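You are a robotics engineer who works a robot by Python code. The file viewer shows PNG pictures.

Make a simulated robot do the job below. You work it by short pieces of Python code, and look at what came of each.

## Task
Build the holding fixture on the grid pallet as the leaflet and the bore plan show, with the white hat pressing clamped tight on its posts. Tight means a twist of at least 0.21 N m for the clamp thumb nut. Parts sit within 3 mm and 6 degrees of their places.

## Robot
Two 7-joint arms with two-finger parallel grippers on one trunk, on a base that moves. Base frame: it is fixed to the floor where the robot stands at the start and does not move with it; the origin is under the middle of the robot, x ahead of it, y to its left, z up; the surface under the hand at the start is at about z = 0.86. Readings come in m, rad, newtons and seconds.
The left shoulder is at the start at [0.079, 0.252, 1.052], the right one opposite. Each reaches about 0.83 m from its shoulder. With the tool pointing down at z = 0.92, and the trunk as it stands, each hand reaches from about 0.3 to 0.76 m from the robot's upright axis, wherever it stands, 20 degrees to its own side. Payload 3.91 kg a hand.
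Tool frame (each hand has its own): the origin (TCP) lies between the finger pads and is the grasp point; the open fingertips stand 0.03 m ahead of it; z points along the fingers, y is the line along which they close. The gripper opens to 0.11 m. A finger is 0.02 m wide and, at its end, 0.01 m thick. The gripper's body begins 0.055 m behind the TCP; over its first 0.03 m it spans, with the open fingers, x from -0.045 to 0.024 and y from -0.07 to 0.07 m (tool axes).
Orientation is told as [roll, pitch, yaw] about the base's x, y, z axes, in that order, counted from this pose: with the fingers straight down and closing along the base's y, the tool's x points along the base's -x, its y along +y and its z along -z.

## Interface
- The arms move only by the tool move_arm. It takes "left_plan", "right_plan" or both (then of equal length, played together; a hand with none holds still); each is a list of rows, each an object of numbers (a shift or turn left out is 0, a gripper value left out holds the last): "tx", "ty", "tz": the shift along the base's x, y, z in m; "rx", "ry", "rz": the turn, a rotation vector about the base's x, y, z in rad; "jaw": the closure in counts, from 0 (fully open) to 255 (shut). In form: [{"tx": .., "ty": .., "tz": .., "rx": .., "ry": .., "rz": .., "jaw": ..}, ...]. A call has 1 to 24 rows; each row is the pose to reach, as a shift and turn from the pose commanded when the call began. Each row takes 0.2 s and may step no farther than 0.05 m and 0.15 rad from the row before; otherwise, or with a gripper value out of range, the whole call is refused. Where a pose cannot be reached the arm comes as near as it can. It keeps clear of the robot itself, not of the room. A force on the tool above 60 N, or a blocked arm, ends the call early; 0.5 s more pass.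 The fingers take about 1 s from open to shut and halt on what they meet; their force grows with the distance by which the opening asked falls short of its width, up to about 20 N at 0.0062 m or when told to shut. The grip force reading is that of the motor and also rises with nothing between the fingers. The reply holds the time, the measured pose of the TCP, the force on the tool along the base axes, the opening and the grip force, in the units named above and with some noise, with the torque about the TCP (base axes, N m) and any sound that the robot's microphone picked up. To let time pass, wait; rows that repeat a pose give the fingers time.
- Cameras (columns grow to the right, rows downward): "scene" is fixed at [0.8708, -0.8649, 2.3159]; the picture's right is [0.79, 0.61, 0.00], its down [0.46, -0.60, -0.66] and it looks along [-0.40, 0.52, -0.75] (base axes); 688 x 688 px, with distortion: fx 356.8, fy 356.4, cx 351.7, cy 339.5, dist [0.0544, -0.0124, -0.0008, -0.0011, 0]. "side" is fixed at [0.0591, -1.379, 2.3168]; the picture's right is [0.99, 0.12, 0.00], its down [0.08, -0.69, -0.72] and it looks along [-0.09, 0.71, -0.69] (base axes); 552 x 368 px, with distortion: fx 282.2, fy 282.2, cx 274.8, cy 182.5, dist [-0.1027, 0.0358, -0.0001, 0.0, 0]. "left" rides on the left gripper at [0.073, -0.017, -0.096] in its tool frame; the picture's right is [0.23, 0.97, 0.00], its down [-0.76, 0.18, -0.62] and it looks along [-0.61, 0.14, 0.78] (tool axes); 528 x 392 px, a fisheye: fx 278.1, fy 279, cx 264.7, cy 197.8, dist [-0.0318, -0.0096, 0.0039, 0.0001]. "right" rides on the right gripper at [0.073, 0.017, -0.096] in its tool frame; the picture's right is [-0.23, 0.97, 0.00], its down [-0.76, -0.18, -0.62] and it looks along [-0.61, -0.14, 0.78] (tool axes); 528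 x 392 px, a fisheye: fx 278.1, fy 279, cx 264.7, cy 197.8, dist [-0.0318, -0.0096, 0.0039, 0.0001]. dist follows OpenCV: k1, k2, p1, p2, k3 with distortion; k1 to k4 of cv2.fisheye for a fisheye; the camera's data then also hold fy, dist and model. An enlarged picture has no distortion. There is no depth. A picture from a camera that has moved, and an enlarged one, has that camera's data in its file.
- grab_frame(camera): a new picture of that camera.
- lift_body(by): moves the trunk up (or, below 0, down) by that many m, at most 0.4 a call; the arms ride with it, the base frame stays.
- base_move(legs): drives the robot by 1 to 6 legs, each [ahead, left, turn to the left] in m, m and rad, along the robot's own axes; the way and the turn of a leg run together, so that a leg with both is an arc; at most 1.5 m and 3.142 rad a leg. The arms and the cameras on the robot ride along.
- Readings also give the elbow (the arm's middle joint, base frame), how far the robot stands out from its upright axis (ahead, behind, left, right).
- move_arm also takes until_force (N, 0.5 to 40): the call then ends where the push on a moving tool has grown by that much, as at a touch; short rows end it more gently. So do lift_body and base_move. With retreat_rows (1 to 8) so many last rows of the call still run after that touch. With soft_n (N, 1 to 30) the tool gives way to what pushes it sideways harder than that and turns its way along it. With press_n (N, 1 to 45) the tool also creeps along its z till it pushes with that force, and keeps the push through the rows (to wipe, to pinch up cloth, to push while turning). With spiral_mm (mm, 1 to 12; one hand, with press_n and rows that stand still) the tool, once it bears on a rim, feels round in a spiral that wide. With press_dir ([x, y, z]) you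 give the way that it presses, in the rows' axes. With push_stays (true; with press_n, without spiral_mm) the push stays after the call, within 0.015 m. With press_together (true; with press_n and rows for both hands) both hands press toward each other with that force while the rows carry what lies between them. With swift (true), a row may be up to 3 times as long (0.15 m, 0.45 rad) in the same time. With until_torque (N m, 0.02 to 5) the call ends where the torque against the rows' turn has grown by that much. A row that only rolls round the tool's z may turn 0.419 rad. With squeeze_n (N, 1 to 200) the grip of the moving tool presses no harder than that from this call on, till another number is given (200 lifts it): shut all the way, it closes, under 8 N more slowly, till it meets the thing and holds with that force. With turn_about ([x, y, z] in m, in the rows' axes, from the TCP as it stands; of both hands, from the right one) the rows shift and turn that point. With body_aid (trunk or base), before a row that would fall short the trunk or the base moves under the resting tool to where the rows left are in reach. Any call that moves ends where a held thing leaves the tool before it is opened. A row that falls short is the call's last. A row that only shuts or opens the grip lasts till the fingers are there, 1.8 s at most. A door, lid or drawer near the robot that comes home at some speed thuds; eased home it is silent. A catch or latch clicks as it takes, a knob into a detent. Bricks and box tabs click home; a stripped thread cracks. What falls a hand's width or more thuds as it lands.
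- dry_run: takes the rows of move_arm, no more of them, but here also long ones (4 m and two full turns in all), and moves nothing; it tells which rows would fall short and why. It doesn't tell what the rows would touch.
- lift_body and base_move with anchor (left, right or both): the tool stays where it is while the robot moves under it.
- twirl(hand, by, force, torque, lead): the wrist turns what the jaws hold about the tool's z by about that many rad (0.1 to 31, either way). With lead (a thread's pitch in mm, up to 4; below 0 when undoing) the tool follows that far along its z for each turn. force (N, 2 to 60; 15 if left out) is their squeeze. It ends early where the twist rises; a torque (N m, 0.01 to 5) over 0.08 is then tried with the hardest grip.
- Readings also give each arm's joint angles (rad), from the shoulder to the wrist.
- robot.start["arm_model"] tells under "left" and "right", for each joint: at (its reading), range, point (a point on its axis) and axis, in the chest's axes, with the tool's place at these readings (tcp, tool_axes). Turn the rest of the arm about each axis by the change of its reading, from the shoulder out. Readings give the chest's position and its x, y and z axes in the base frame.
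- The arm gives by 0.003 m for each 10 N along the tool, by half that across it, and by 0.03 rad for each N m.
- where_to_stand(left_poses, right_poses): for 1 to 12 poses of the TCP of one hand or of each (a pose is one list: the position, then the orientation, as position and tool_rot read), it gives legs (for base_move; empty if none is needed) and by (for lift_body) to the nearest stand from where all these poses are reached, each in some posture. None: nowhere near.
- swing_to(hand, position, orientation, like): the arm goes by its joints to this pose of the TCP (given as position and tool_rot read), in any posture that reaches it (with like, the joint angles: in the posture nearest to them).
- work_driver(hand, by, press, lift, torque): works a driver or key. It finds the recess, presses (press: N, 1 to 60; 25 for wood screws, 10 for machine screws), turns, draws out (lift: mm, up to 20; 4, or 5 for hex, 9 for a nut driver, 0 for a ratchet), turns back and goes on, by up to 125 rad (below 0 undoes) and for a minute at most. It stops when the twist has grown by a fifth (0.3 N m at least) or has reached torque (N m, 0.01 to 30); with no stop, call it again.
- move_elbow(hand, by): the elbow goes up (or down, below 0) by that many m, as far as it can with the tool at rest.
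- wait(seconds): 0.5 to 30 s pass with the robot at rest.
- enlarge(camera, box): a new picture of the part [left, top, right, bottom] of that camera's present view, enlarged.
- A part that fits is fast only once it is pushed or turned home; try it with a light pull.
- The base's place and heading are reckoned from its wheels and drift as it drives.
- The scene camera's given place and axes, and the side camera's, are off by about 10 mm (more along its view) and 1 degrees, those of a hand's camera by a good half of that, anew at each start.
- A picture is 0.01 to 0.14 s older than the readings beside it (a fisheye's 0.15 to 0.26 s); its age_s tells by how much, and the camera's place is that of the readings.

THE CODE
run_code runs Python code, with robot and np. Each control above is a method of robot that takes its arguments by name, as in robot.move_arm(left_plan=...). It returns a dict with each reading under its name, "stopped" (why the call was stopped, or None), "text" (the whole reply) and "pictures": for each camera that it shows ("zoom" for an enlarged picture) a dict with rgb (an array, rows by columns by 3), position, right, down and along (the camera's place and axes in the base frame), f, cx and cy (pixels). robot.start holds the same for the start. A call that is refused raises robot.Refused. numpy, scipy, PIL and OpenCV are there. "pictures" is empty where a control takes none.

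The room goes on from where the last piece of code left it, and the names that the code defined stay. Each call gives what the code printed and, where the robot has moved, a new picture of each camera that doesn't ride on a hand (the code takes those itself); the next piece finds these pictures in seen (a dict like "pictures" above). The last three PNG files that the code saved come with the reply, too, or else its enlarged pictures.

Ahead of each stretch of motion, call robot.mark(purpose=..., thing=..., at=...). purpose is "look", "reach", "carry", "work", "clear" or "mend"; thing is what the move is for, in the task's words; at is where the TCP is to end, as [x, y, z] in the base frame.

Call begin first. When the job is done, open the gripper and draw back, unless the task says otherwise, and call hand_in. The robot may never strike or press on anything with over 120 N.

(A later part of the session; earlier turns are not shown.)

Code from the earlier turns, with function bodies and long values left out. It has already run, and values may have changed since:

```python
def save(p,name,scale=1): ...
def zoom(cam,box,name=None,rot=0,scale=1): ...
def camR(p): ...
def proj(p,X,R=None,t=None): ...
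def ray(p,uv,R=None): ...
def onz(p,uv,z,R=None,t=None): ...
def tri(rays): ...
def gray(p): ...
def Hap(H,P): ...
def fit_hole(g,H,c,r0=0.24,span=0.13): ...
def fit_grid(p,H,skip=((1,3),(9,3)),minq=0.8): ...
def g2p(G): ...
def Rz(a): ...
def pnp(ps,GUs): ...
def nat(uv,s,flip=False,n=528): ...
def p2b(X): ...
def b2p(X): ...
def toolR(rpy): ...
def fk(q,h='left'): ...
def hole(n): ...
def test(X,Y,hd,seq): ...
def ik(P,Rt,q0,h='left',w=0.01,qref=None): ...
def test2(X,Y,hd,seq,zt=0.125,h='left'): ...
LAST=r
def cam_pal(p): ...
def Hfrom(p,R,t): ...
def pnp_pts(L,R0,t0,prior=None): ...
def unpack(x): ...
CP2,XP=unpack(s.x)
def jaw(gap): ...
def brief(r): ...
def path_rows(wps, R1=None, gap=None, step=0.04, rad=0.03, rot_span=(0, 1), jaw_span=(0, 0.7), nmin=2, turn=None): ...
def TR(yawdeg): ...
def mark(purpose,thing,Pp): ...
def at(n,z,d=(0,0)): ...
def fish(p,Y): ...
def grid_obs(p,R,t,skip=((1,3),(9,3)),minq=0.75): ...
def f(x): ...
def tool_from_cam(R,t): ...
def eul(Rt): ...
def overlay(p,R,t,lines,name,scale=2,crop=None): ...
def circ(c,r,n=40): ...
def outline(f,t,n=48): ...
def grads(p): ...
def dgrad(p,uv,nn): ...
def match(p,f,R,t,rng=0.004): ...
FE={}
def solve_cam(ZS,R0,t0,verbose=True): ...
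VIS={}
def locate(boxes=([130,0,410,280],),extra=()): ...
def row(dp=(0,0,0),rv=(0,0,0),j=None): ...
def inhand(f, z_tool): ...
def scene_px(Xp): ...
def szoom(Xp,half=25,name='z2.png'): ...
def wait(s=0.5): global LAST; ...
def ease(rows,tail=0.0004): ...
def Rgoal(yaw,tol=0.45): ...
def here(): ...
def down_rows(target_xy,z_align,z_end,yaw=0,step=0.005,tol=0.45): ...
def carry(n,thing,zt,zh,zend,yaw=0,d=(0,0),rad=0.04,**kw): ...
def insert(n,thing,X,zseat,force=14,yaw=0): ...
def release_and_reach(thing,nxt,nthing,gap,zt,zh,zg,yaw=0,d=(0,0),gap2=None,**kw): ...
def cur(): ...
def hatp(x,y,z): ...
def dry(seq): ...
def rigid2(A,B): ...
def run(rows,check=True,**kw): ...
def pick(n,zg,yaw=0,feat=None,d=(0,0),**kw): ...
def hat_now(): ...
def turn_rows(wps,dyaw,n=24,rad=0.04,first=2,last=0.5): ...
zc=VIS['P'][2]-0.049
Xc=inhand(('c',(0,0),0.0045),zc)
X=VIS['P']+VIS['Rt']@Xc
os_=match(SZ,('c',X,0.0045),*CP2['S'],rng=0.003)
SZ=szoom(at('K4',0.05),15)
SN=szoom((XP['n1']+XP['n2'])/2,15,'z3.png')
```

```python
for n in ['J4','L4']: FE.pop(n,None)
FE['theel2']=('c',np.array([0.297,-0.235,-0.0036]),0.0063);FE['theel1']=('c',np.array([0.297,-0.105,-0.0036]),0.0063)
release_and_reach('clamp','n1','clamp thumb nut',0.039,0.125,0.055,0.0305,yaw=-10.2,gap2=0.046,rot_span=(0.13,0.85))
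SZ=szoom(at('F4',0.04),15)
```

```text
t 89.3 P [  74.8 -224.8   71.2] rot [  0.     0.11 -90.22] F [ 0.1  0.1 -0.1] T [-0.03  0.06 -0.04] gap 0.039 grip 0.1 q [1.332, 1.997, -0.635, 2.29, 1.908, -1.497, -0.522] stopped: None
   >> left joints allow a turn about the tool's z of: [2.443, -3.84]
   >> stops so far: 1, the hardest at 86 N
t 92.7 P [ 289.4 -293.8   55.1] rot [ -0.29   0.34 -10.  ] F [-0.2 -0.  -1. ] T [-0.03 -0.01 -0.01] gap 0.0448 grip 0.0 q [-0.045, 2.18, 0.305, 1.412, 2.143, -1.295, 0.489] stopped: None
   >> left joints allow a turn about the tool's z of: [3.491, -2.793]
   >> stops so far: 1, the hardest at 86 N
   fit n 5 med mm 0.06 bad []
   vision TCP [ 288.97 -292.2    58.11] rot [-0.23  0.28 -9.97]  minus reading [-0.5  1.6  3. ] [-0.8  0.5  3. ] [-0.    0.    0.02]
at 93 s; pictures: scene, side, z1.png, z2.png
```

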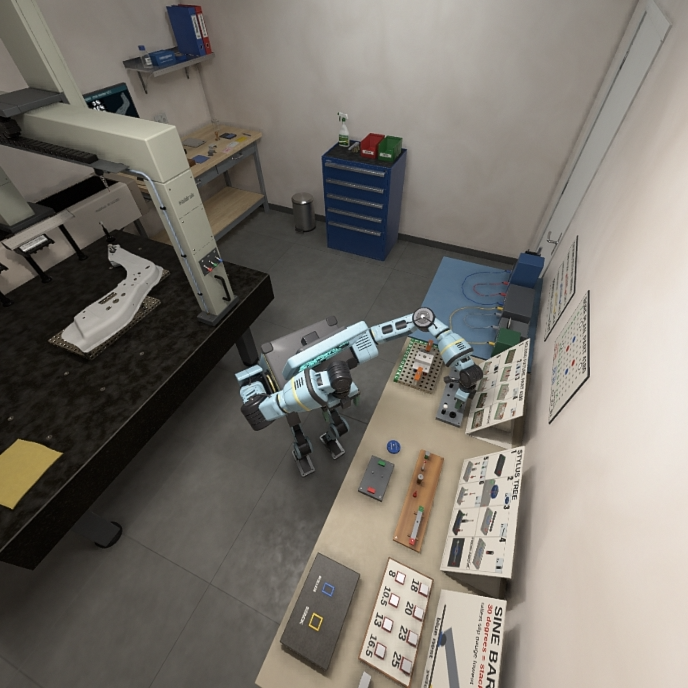

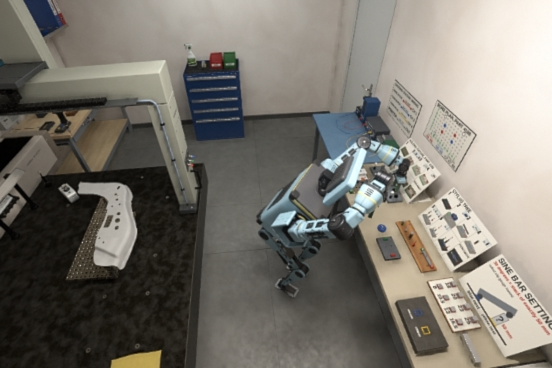

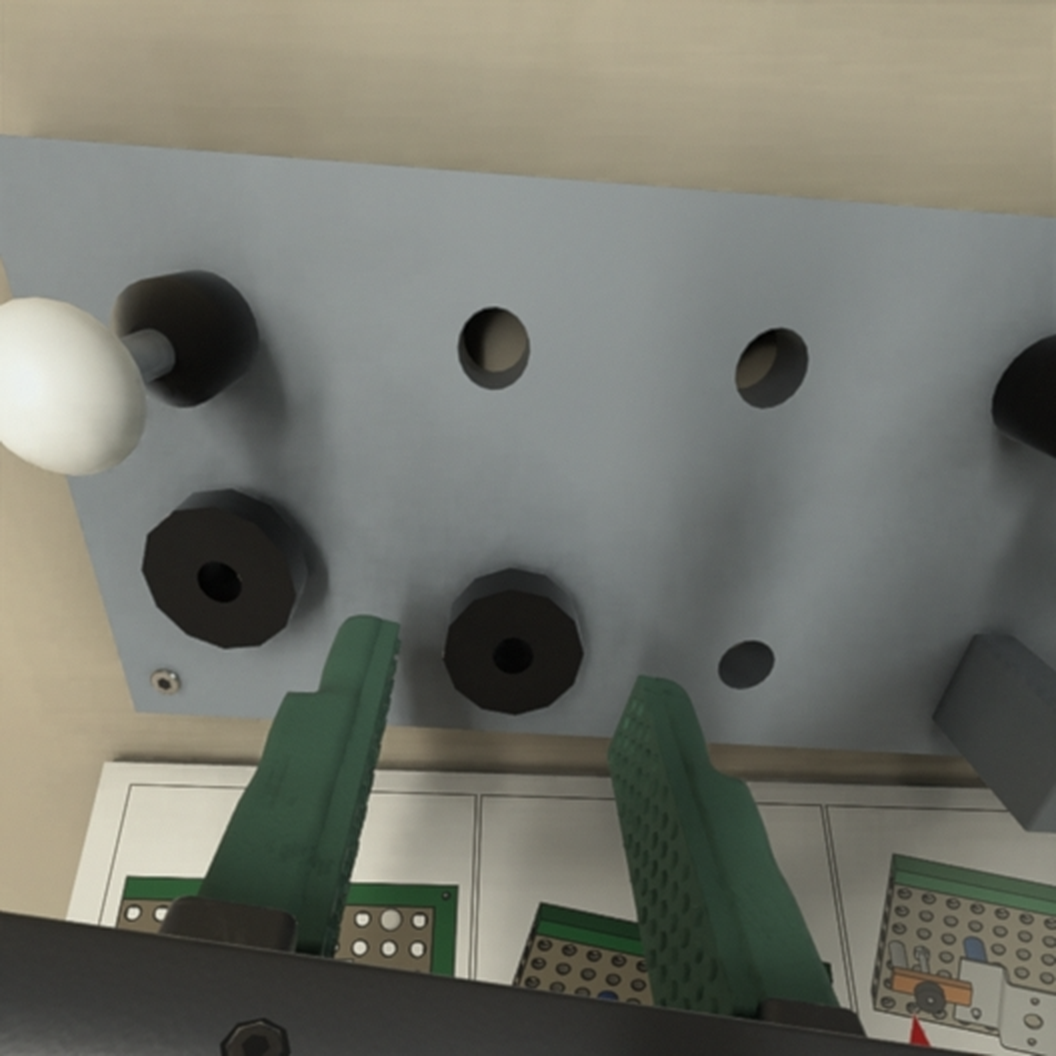

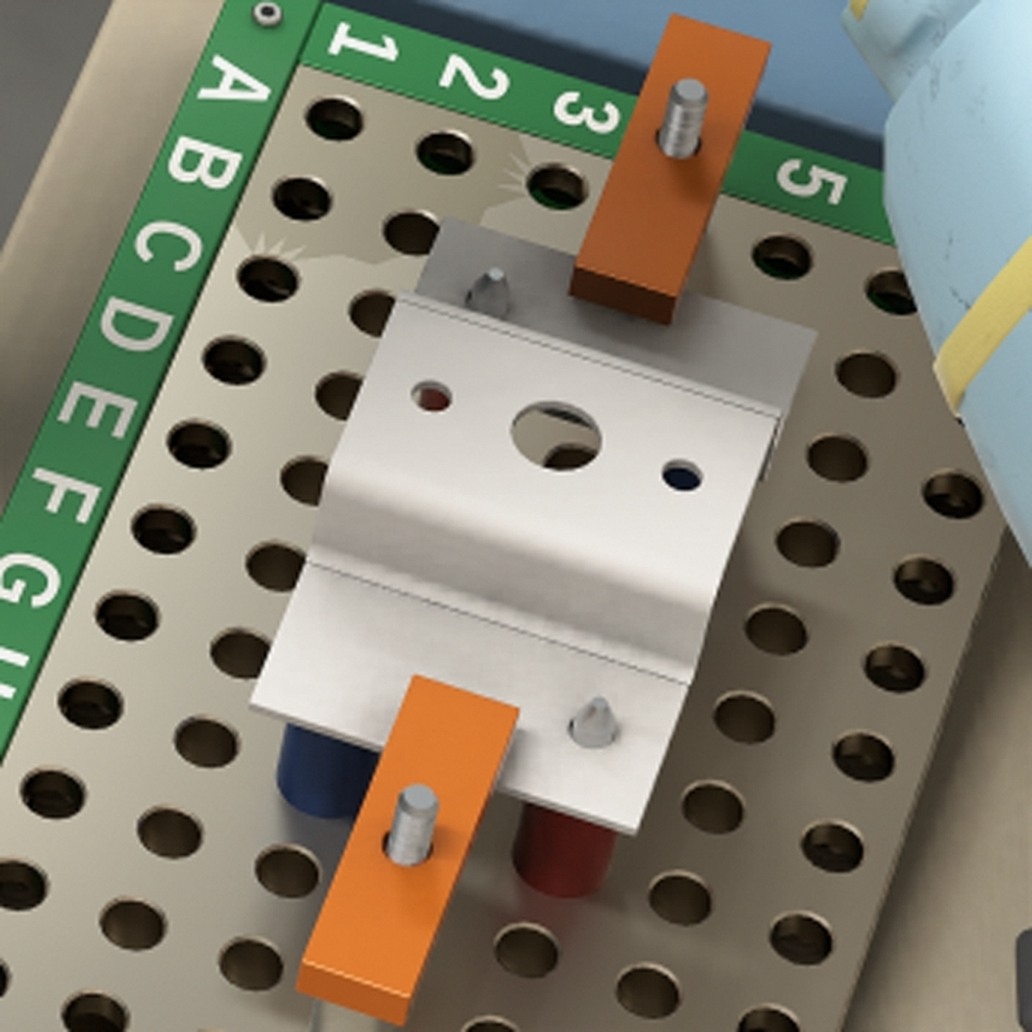

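```python
def ease(rows,tails=(0.002,0.0004)):
    a=np.array([rows[-2][k] for k in ('tx','ty','tz')]);b=np.array([rows[-1][k] for k in ('tx','ty','tz')]);d=b-a;n=np.linalg.norm(d);out=[]
    for tail in tails:
        if n<1.5*tail or len(rows)+len(out)>=24: continue
        q=dict(rows[-1]);q.update(zip(('tx','ty','tz'),map(float,b+[0,0,tail])));out.append(q)
    return rows[:-1]+out+[rows[-1]]
pick('n1',0.0305,yaw=-10.2)
FE.pop('n1');locate();zc=VIS['P'][2]-0.0132
Xn=inhand(('c',(0,0),0.0041),zc);save(VIS['Z'][0],'z3.png',2)
assert 0.025<LAST['left_finger_gap']<0.032
carry('K4','clamp thumb nut',0.130,0.111,0.104,yaw=-10.2,rad=0.045)
Xn=inhand(('c',(0,0),0.0041),zc)
SZ=szoom(at('K4',0.06),15)
ZC=zoom('left',[210,120,320,230],'z3.png',0,2)
```

```text
t 94.3 P [ 288.5 -290.    30.1] rot [-0.4   0.23 -9.95] F [-0.4  0.7 -0.3] T [-0.    0.02  0.02] gap 0.0448 grip 0.0 q [-0.087, 2.164, 0.302, 1.431, 2.126, -1.241, 0.497] stopped: None
   >> left joints allow a turn about the tool's z of: [3.491, -2.793]
   >> stops so far: 1, the hardest at 86 N
   fit n 5 med mm 0.05 bad []
   vision TCP [ 288.62 -291.36   32.78] rot [ -0.36   0.25 -10.  ]  minus reading [ 0.1 -1.3  2.6] [-2.  -0.8  3. ] [ 0.01  0.   -0.02]
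t 95.1 P [ 288.4 -290.    30.1] rot [-0.4   0.17 -9.95] F [ 0.5 -0.8 -0.2] T [ 0.01  0.03 -0.01] gap 0.0278 grip 20.3 q [-0.087, 2.164, 0.302, 1.431, 2.126, -1.241, 0.497] stopped: None
   >> left joints allow a turn about the tool's z of: [3.491, -2.793]
   >> stops so far: 1, the hardest at 86 N
   fit n 4 med mm 0.05 bad []
   vision TCP [ 288.6  -291.3    30.28] rot [-0.36  0.22 -9.99]  minus reading [ 0.2 -1.3  0.1] [-2.  -0.8  0.4] [ 0.01  0.   -0.02]
   in hand [-0.48 -0.11 17.08] q 1.0
t 97.7 P [  75.1 -223.6  111.5] rot [-0.23  0.23 -9.95] F [-0.1 -0.2 -0.9] T [ 0.    0.02 -0.01] gap 0.0278 grip 19.6 q [1.201, 2.114, -0.466, 2.234, 2.058, -1.48, 0.799] stopped: None
   >> left joints allow a turn about the tool's z of: [3.84, -2.443]
   >> stops so far: 1, the hardest at 86 N
   fit n 18 med mm 0.27 bad [('D7', 3.0)]
   vision TCP [  74.6  -224.9   111.99] rot [-0.24  0.24 -9.95]  minus reading [-0.5 -1.3  0.4] [-0.2 -1.   1.5] [ 0.01 -0.   -0.  ]
   in hand [-0.48 -0.09 17.08] q 0.98
at 98 s; pictures: scene, side, z1.png, z2.png, z3.png
```

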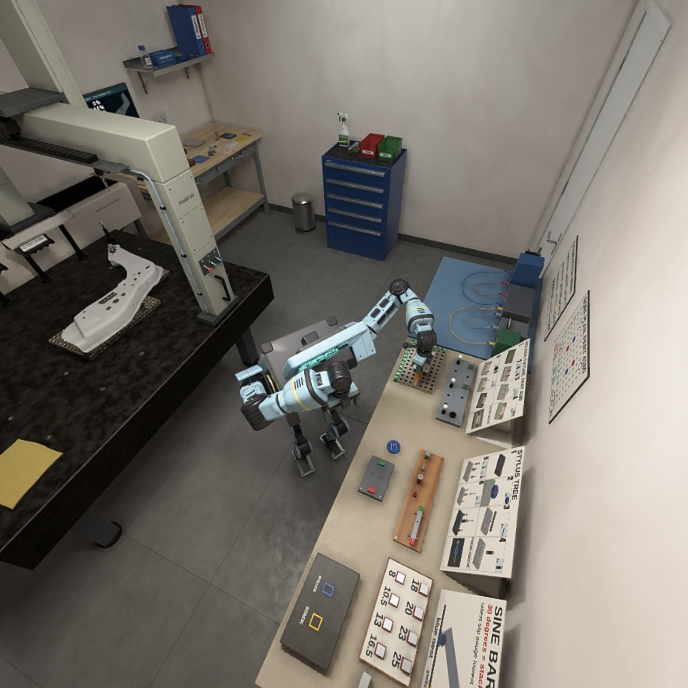

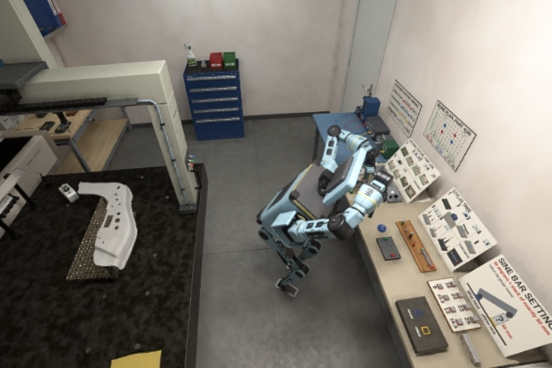

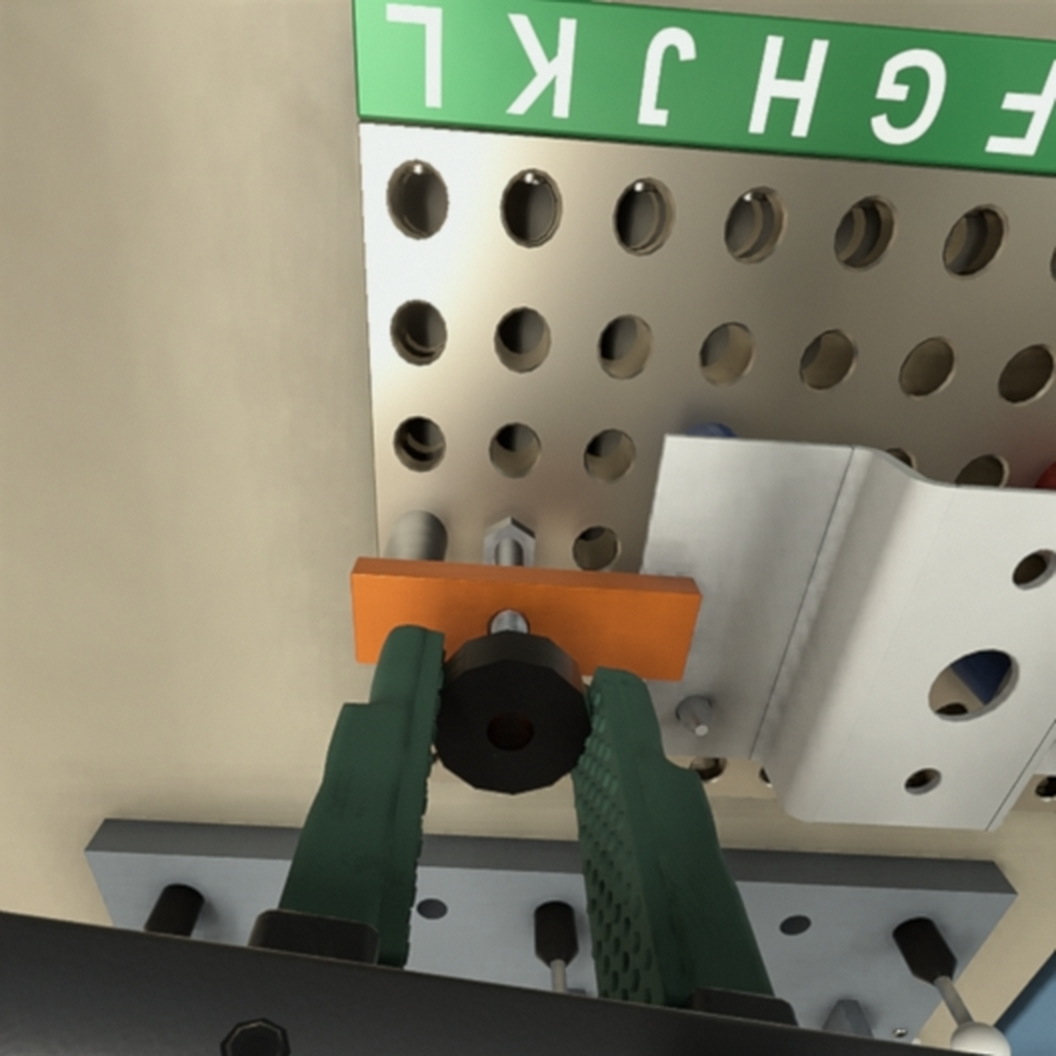

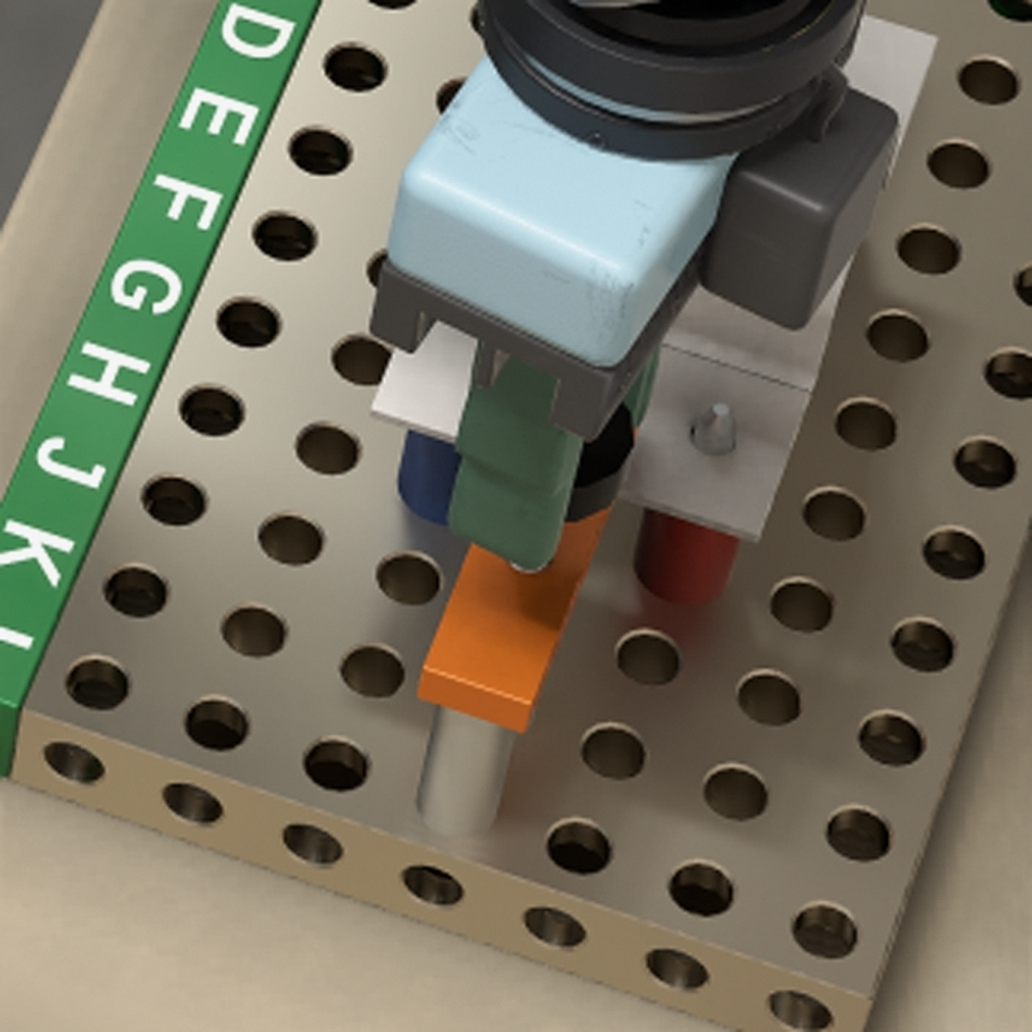

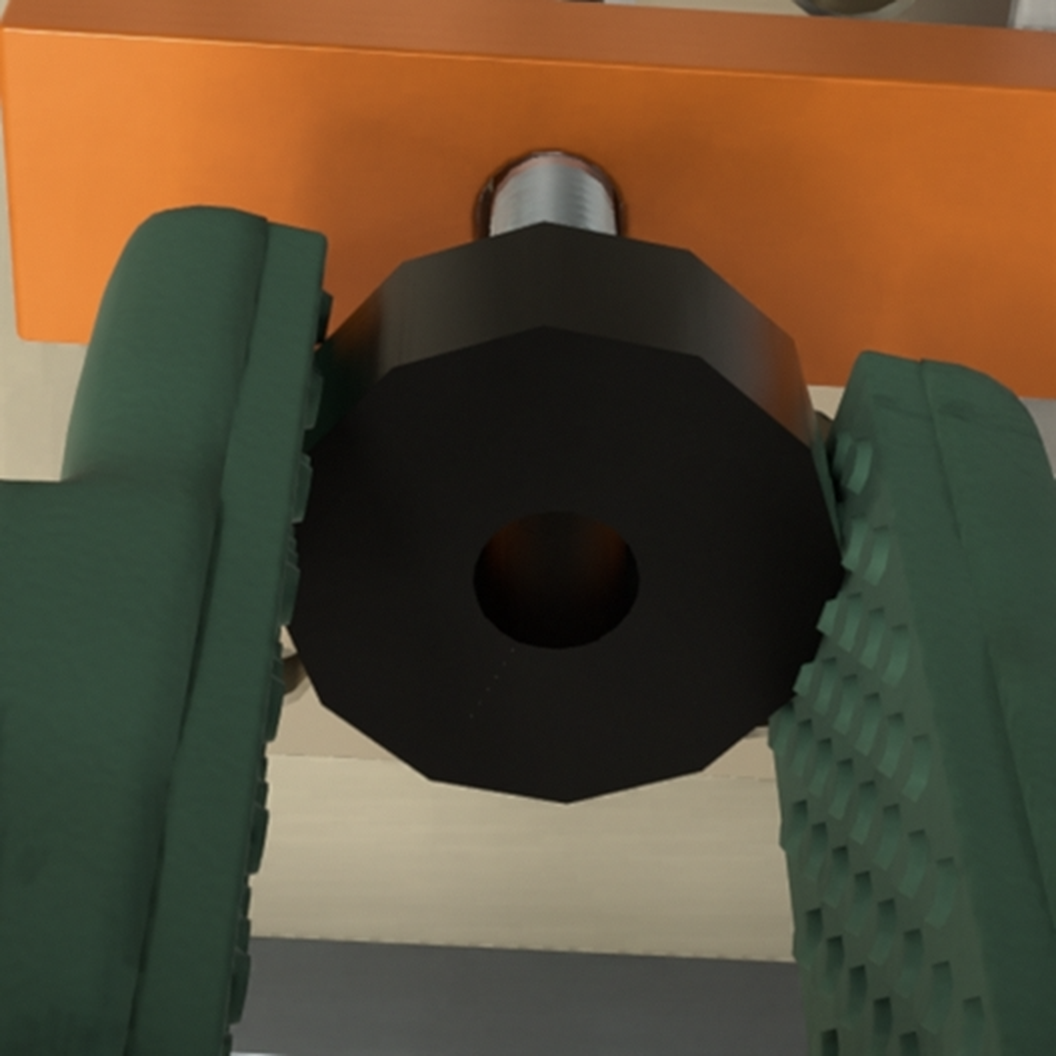

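```python
mark('work','clamp thumb nut',at('K4',0.088))
d=-(VIS['Rt']@np.array([Xn[0],Xn[1],0.034]))[:2]
run(down_rows(at('K4',0,d),0.108,0.086,-10.2,step=0.002),until_force=4)
locate();Xn=inhand(('c',(0,0),0.0041),zc)
ZC=zoom('left',[210,120,320,230],'z3.png',0,2)
```

```text
t 100.5 P [  75.2 -225.2   92.8] rot [ -0.29   0.17 -10.18] F [ 0.6  0.6 -0.1] T [-0.03 -0.04 -0.12] gap 0.0273 grip 19.9 q [1.197, 2.105, -0.517, 2.258, 2.019, -1.435, 0.806] stopped: stopped in row 12 (left hand): the force on the tool changed by as much as was asked; the commanded pose now lies on the row's line, as far along as the tool got
   >> left joints allow a turn about the tool's z of: [3.84, -2.443]
   >> stops so far: 1, the hardest at 86 N
   >> stopped in row 12 (left hand): the force on the tool changed by as much as was asked; the commanded pose now lies on the row's line, as far along as the tool got
   fit n 16 med mm 0.26 bad []
   vision TCP [  74.89 -224.82   93.12] rot [ -0.26   0.12 -10.15]  minus reading [-0.3  0.4  0.3] [-0.7 -0.   0.6] [ 0.01 -0.02 -0.01]
   in hand [-0.15  0.06 17.08] q 0.83
at 101 s; pictures: scene, side, z3.png
```

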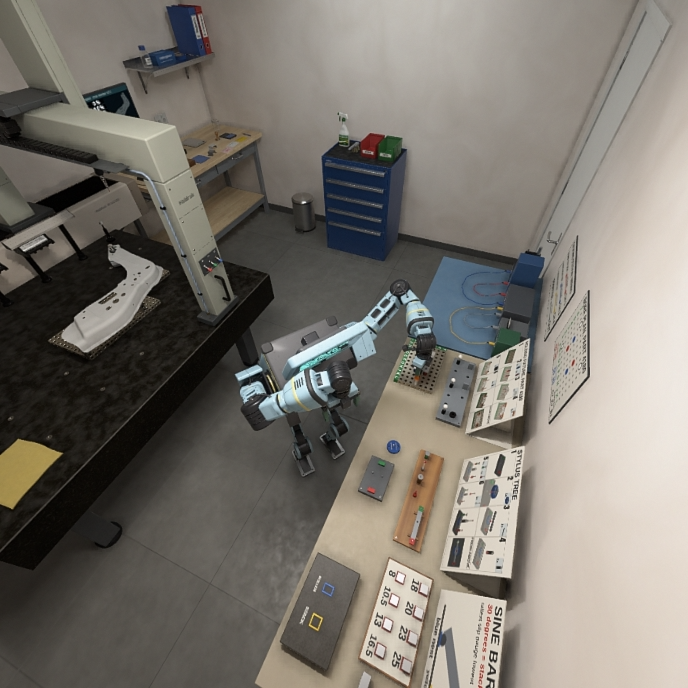

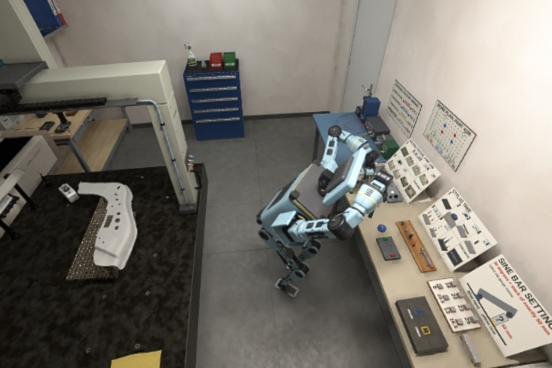

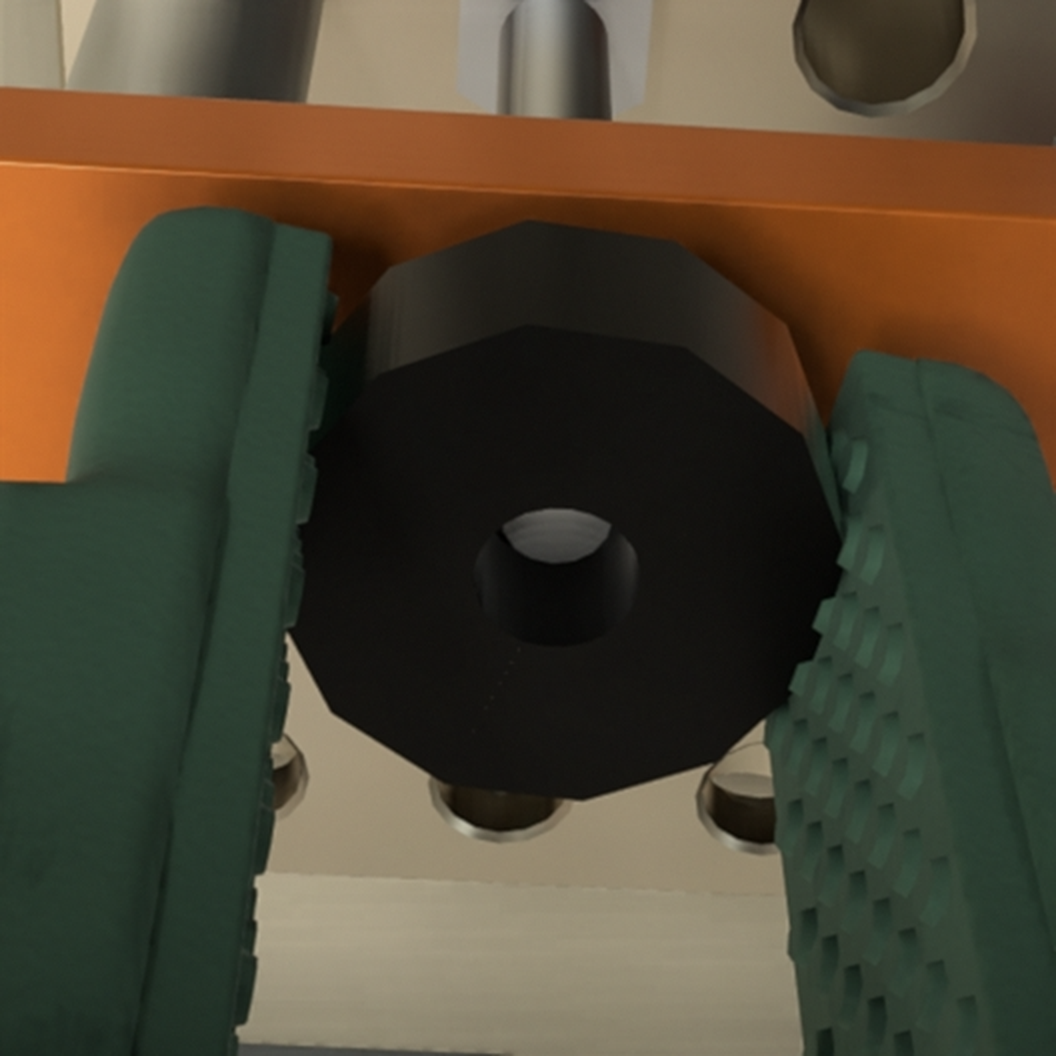

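```python
def twirl(by,**kw):
    global LAST
    LAST=robot.twirl(hand='left',by=by,**kw);brief(LAST)
twirl(12.57,force=15,torque=0.28,lead=1.25)
locate();save(VIS['Z'][0],'z1.png',2)
ZC=zoom('left',[210,120,320,230],'z3.png',0,2)
SZ=szoom(at('K4',0.06),15)
```

```text
t 125.6 P [  75.2 -225.1   89.5] rot [  0.06  -0.69 169.63] F [1.  0.2 0.7] T [-0.01 -0.02 -0.02] gap 0.0423 grip 0.1 q [1.405, 1.948, -0.614, 2.258, 1.936, -1.609, -2.258] stopped: None
   >> stops so far: 1, the hardest at 86 N
   >> fingers rolled: 12.566
   >> strokes: 5
   fit n 14 med mm 0.21 bad []
   vision TCP [  74.99 -224.7    89.08] rot [  0.1   -0.7  169.79]  minus reading [-0.2  0.4 -0.5] [0.9 0.7 0.7] [-0.04 -0.01  0.08]
at 126 s; pictures: scene, side, z1.png, z3.png, z2.png
```

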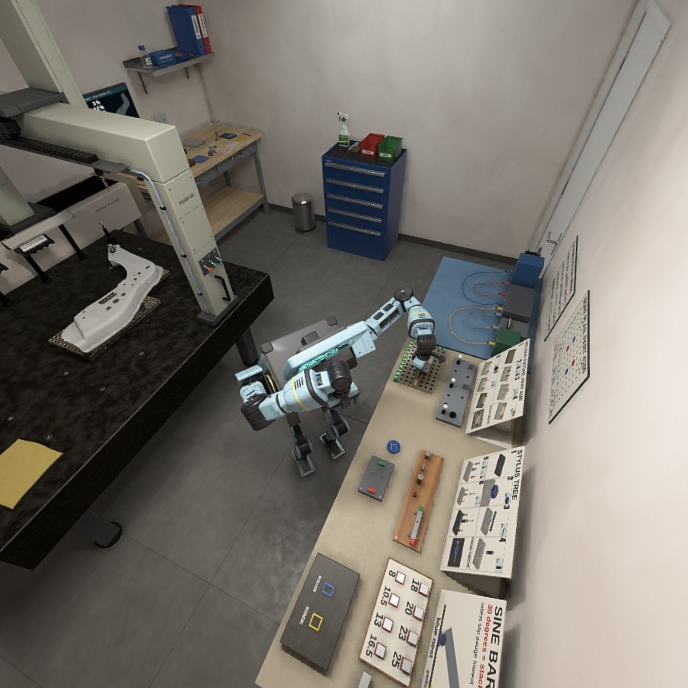

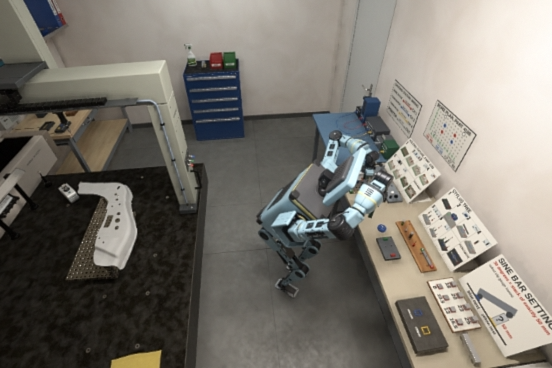

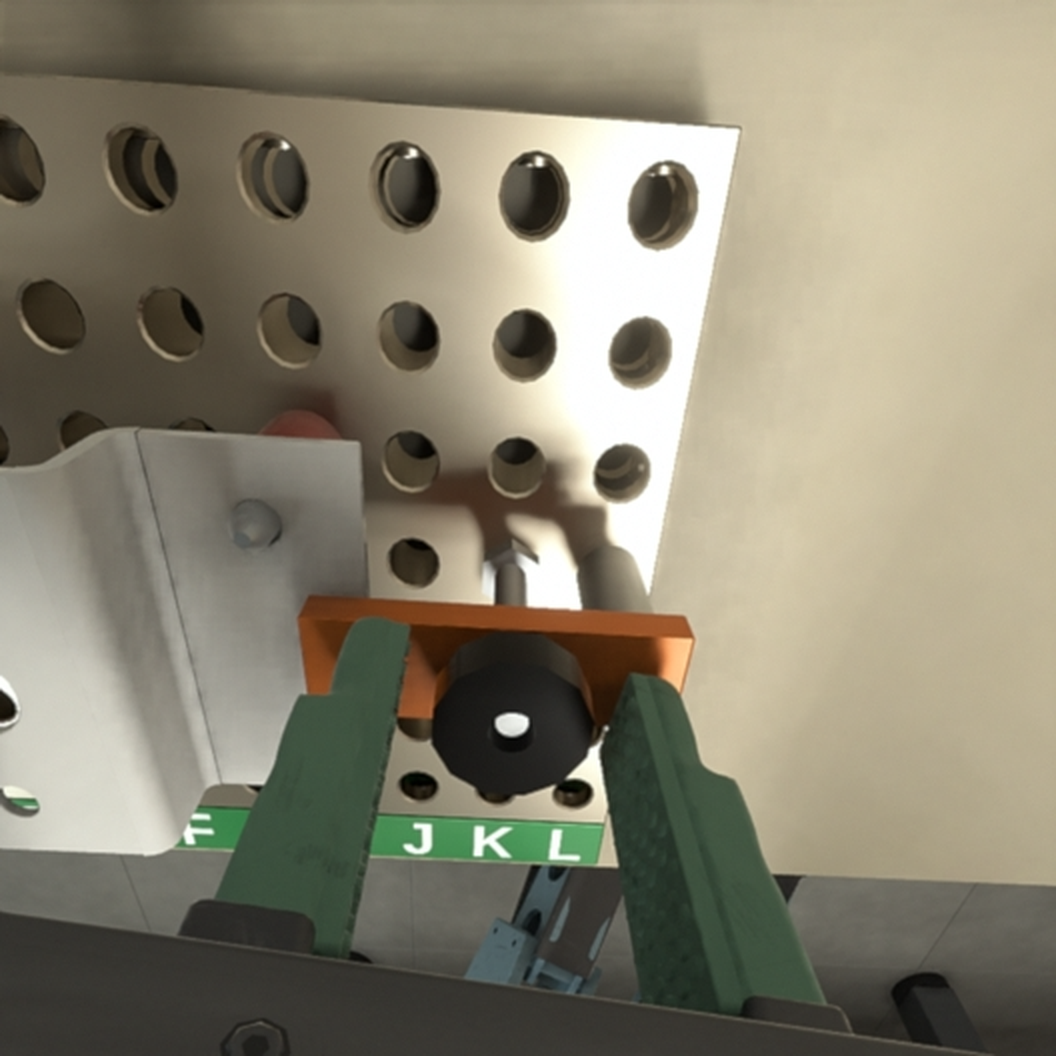

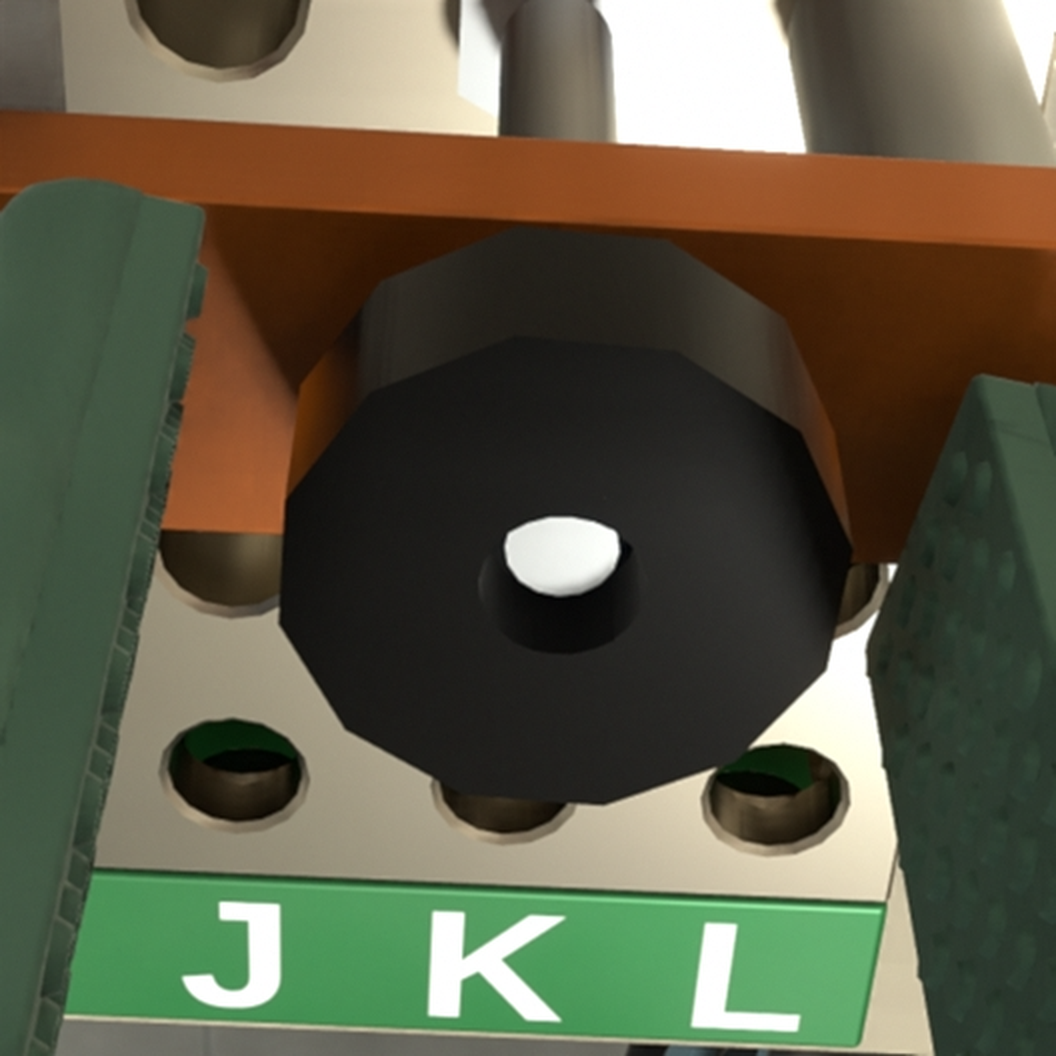

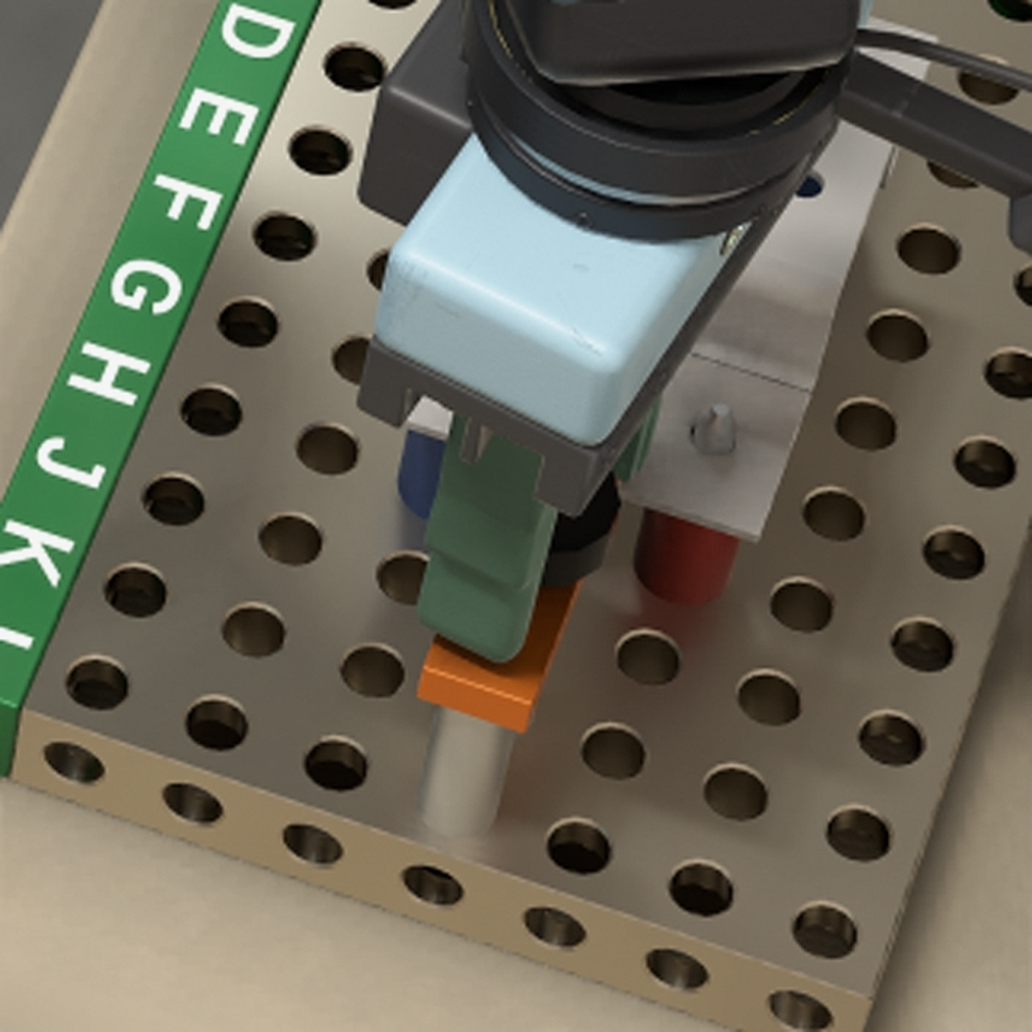

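```python
def nut_z(n,uv=None):
    P=at(n,0.072)
    o=match(VIS['Z'][0],('c',P,0.0041),VIS['R'],VIS['t']) if uv is None else None
    d=ray(VIS['Z'][0],o[0],VIS['R']) if uv is None else ray(ZC,nat(uv,2),VIS['R'])
    print('   nut top',tri([(VIS['t'],d),(hole(n),np.array([0,0,1.]))])[0]*1000)
nut_z('K4',(562,585))
twirl(17,force=15,torque=0.28,lead=1.25)
locate();save(VIS['Z'][0],'z1.png',2)
ZC=zoom('left',[210,120,320,230],'z3.png',0,2)
SZ=szoom(at('K4',0.06),15)
```

```text
nut top [  74.9943 -224.9263   73.3219]
t 164.3 P [  74.9 -224.6   87.7] rot [ -0.52   0.29 -48.68] F [0.  0.9 0.3] T [-0.    0.02  0.03] gap 0.043 grip 0.0 q [1.08, 2.206, -0.501, 2.26, 2.072, -1.309, 0.079] stopped: the twist at the wrist rose to the torque asked for
   >> stops so far: 1, the hardest at 86 N
   >> fingers rolled: 12.985
   >> strokes: 7
   >> stopped: the twist at the wrist rose to the torque asked for
   fit n 15 med mm 0.11 bad [('K6', 1.2)]
   vision TCP [  74.86 -224.78   87.57] rot [ -0.23   0.04 -48.61]  minus reading [-0.  -0.2 -0.2] [ 0.3  1.4 -0.9] [ 0.21 -0.2   0.05]
at 164 s; pictures: scene, side, z1.png, z3.png, z2.png
```

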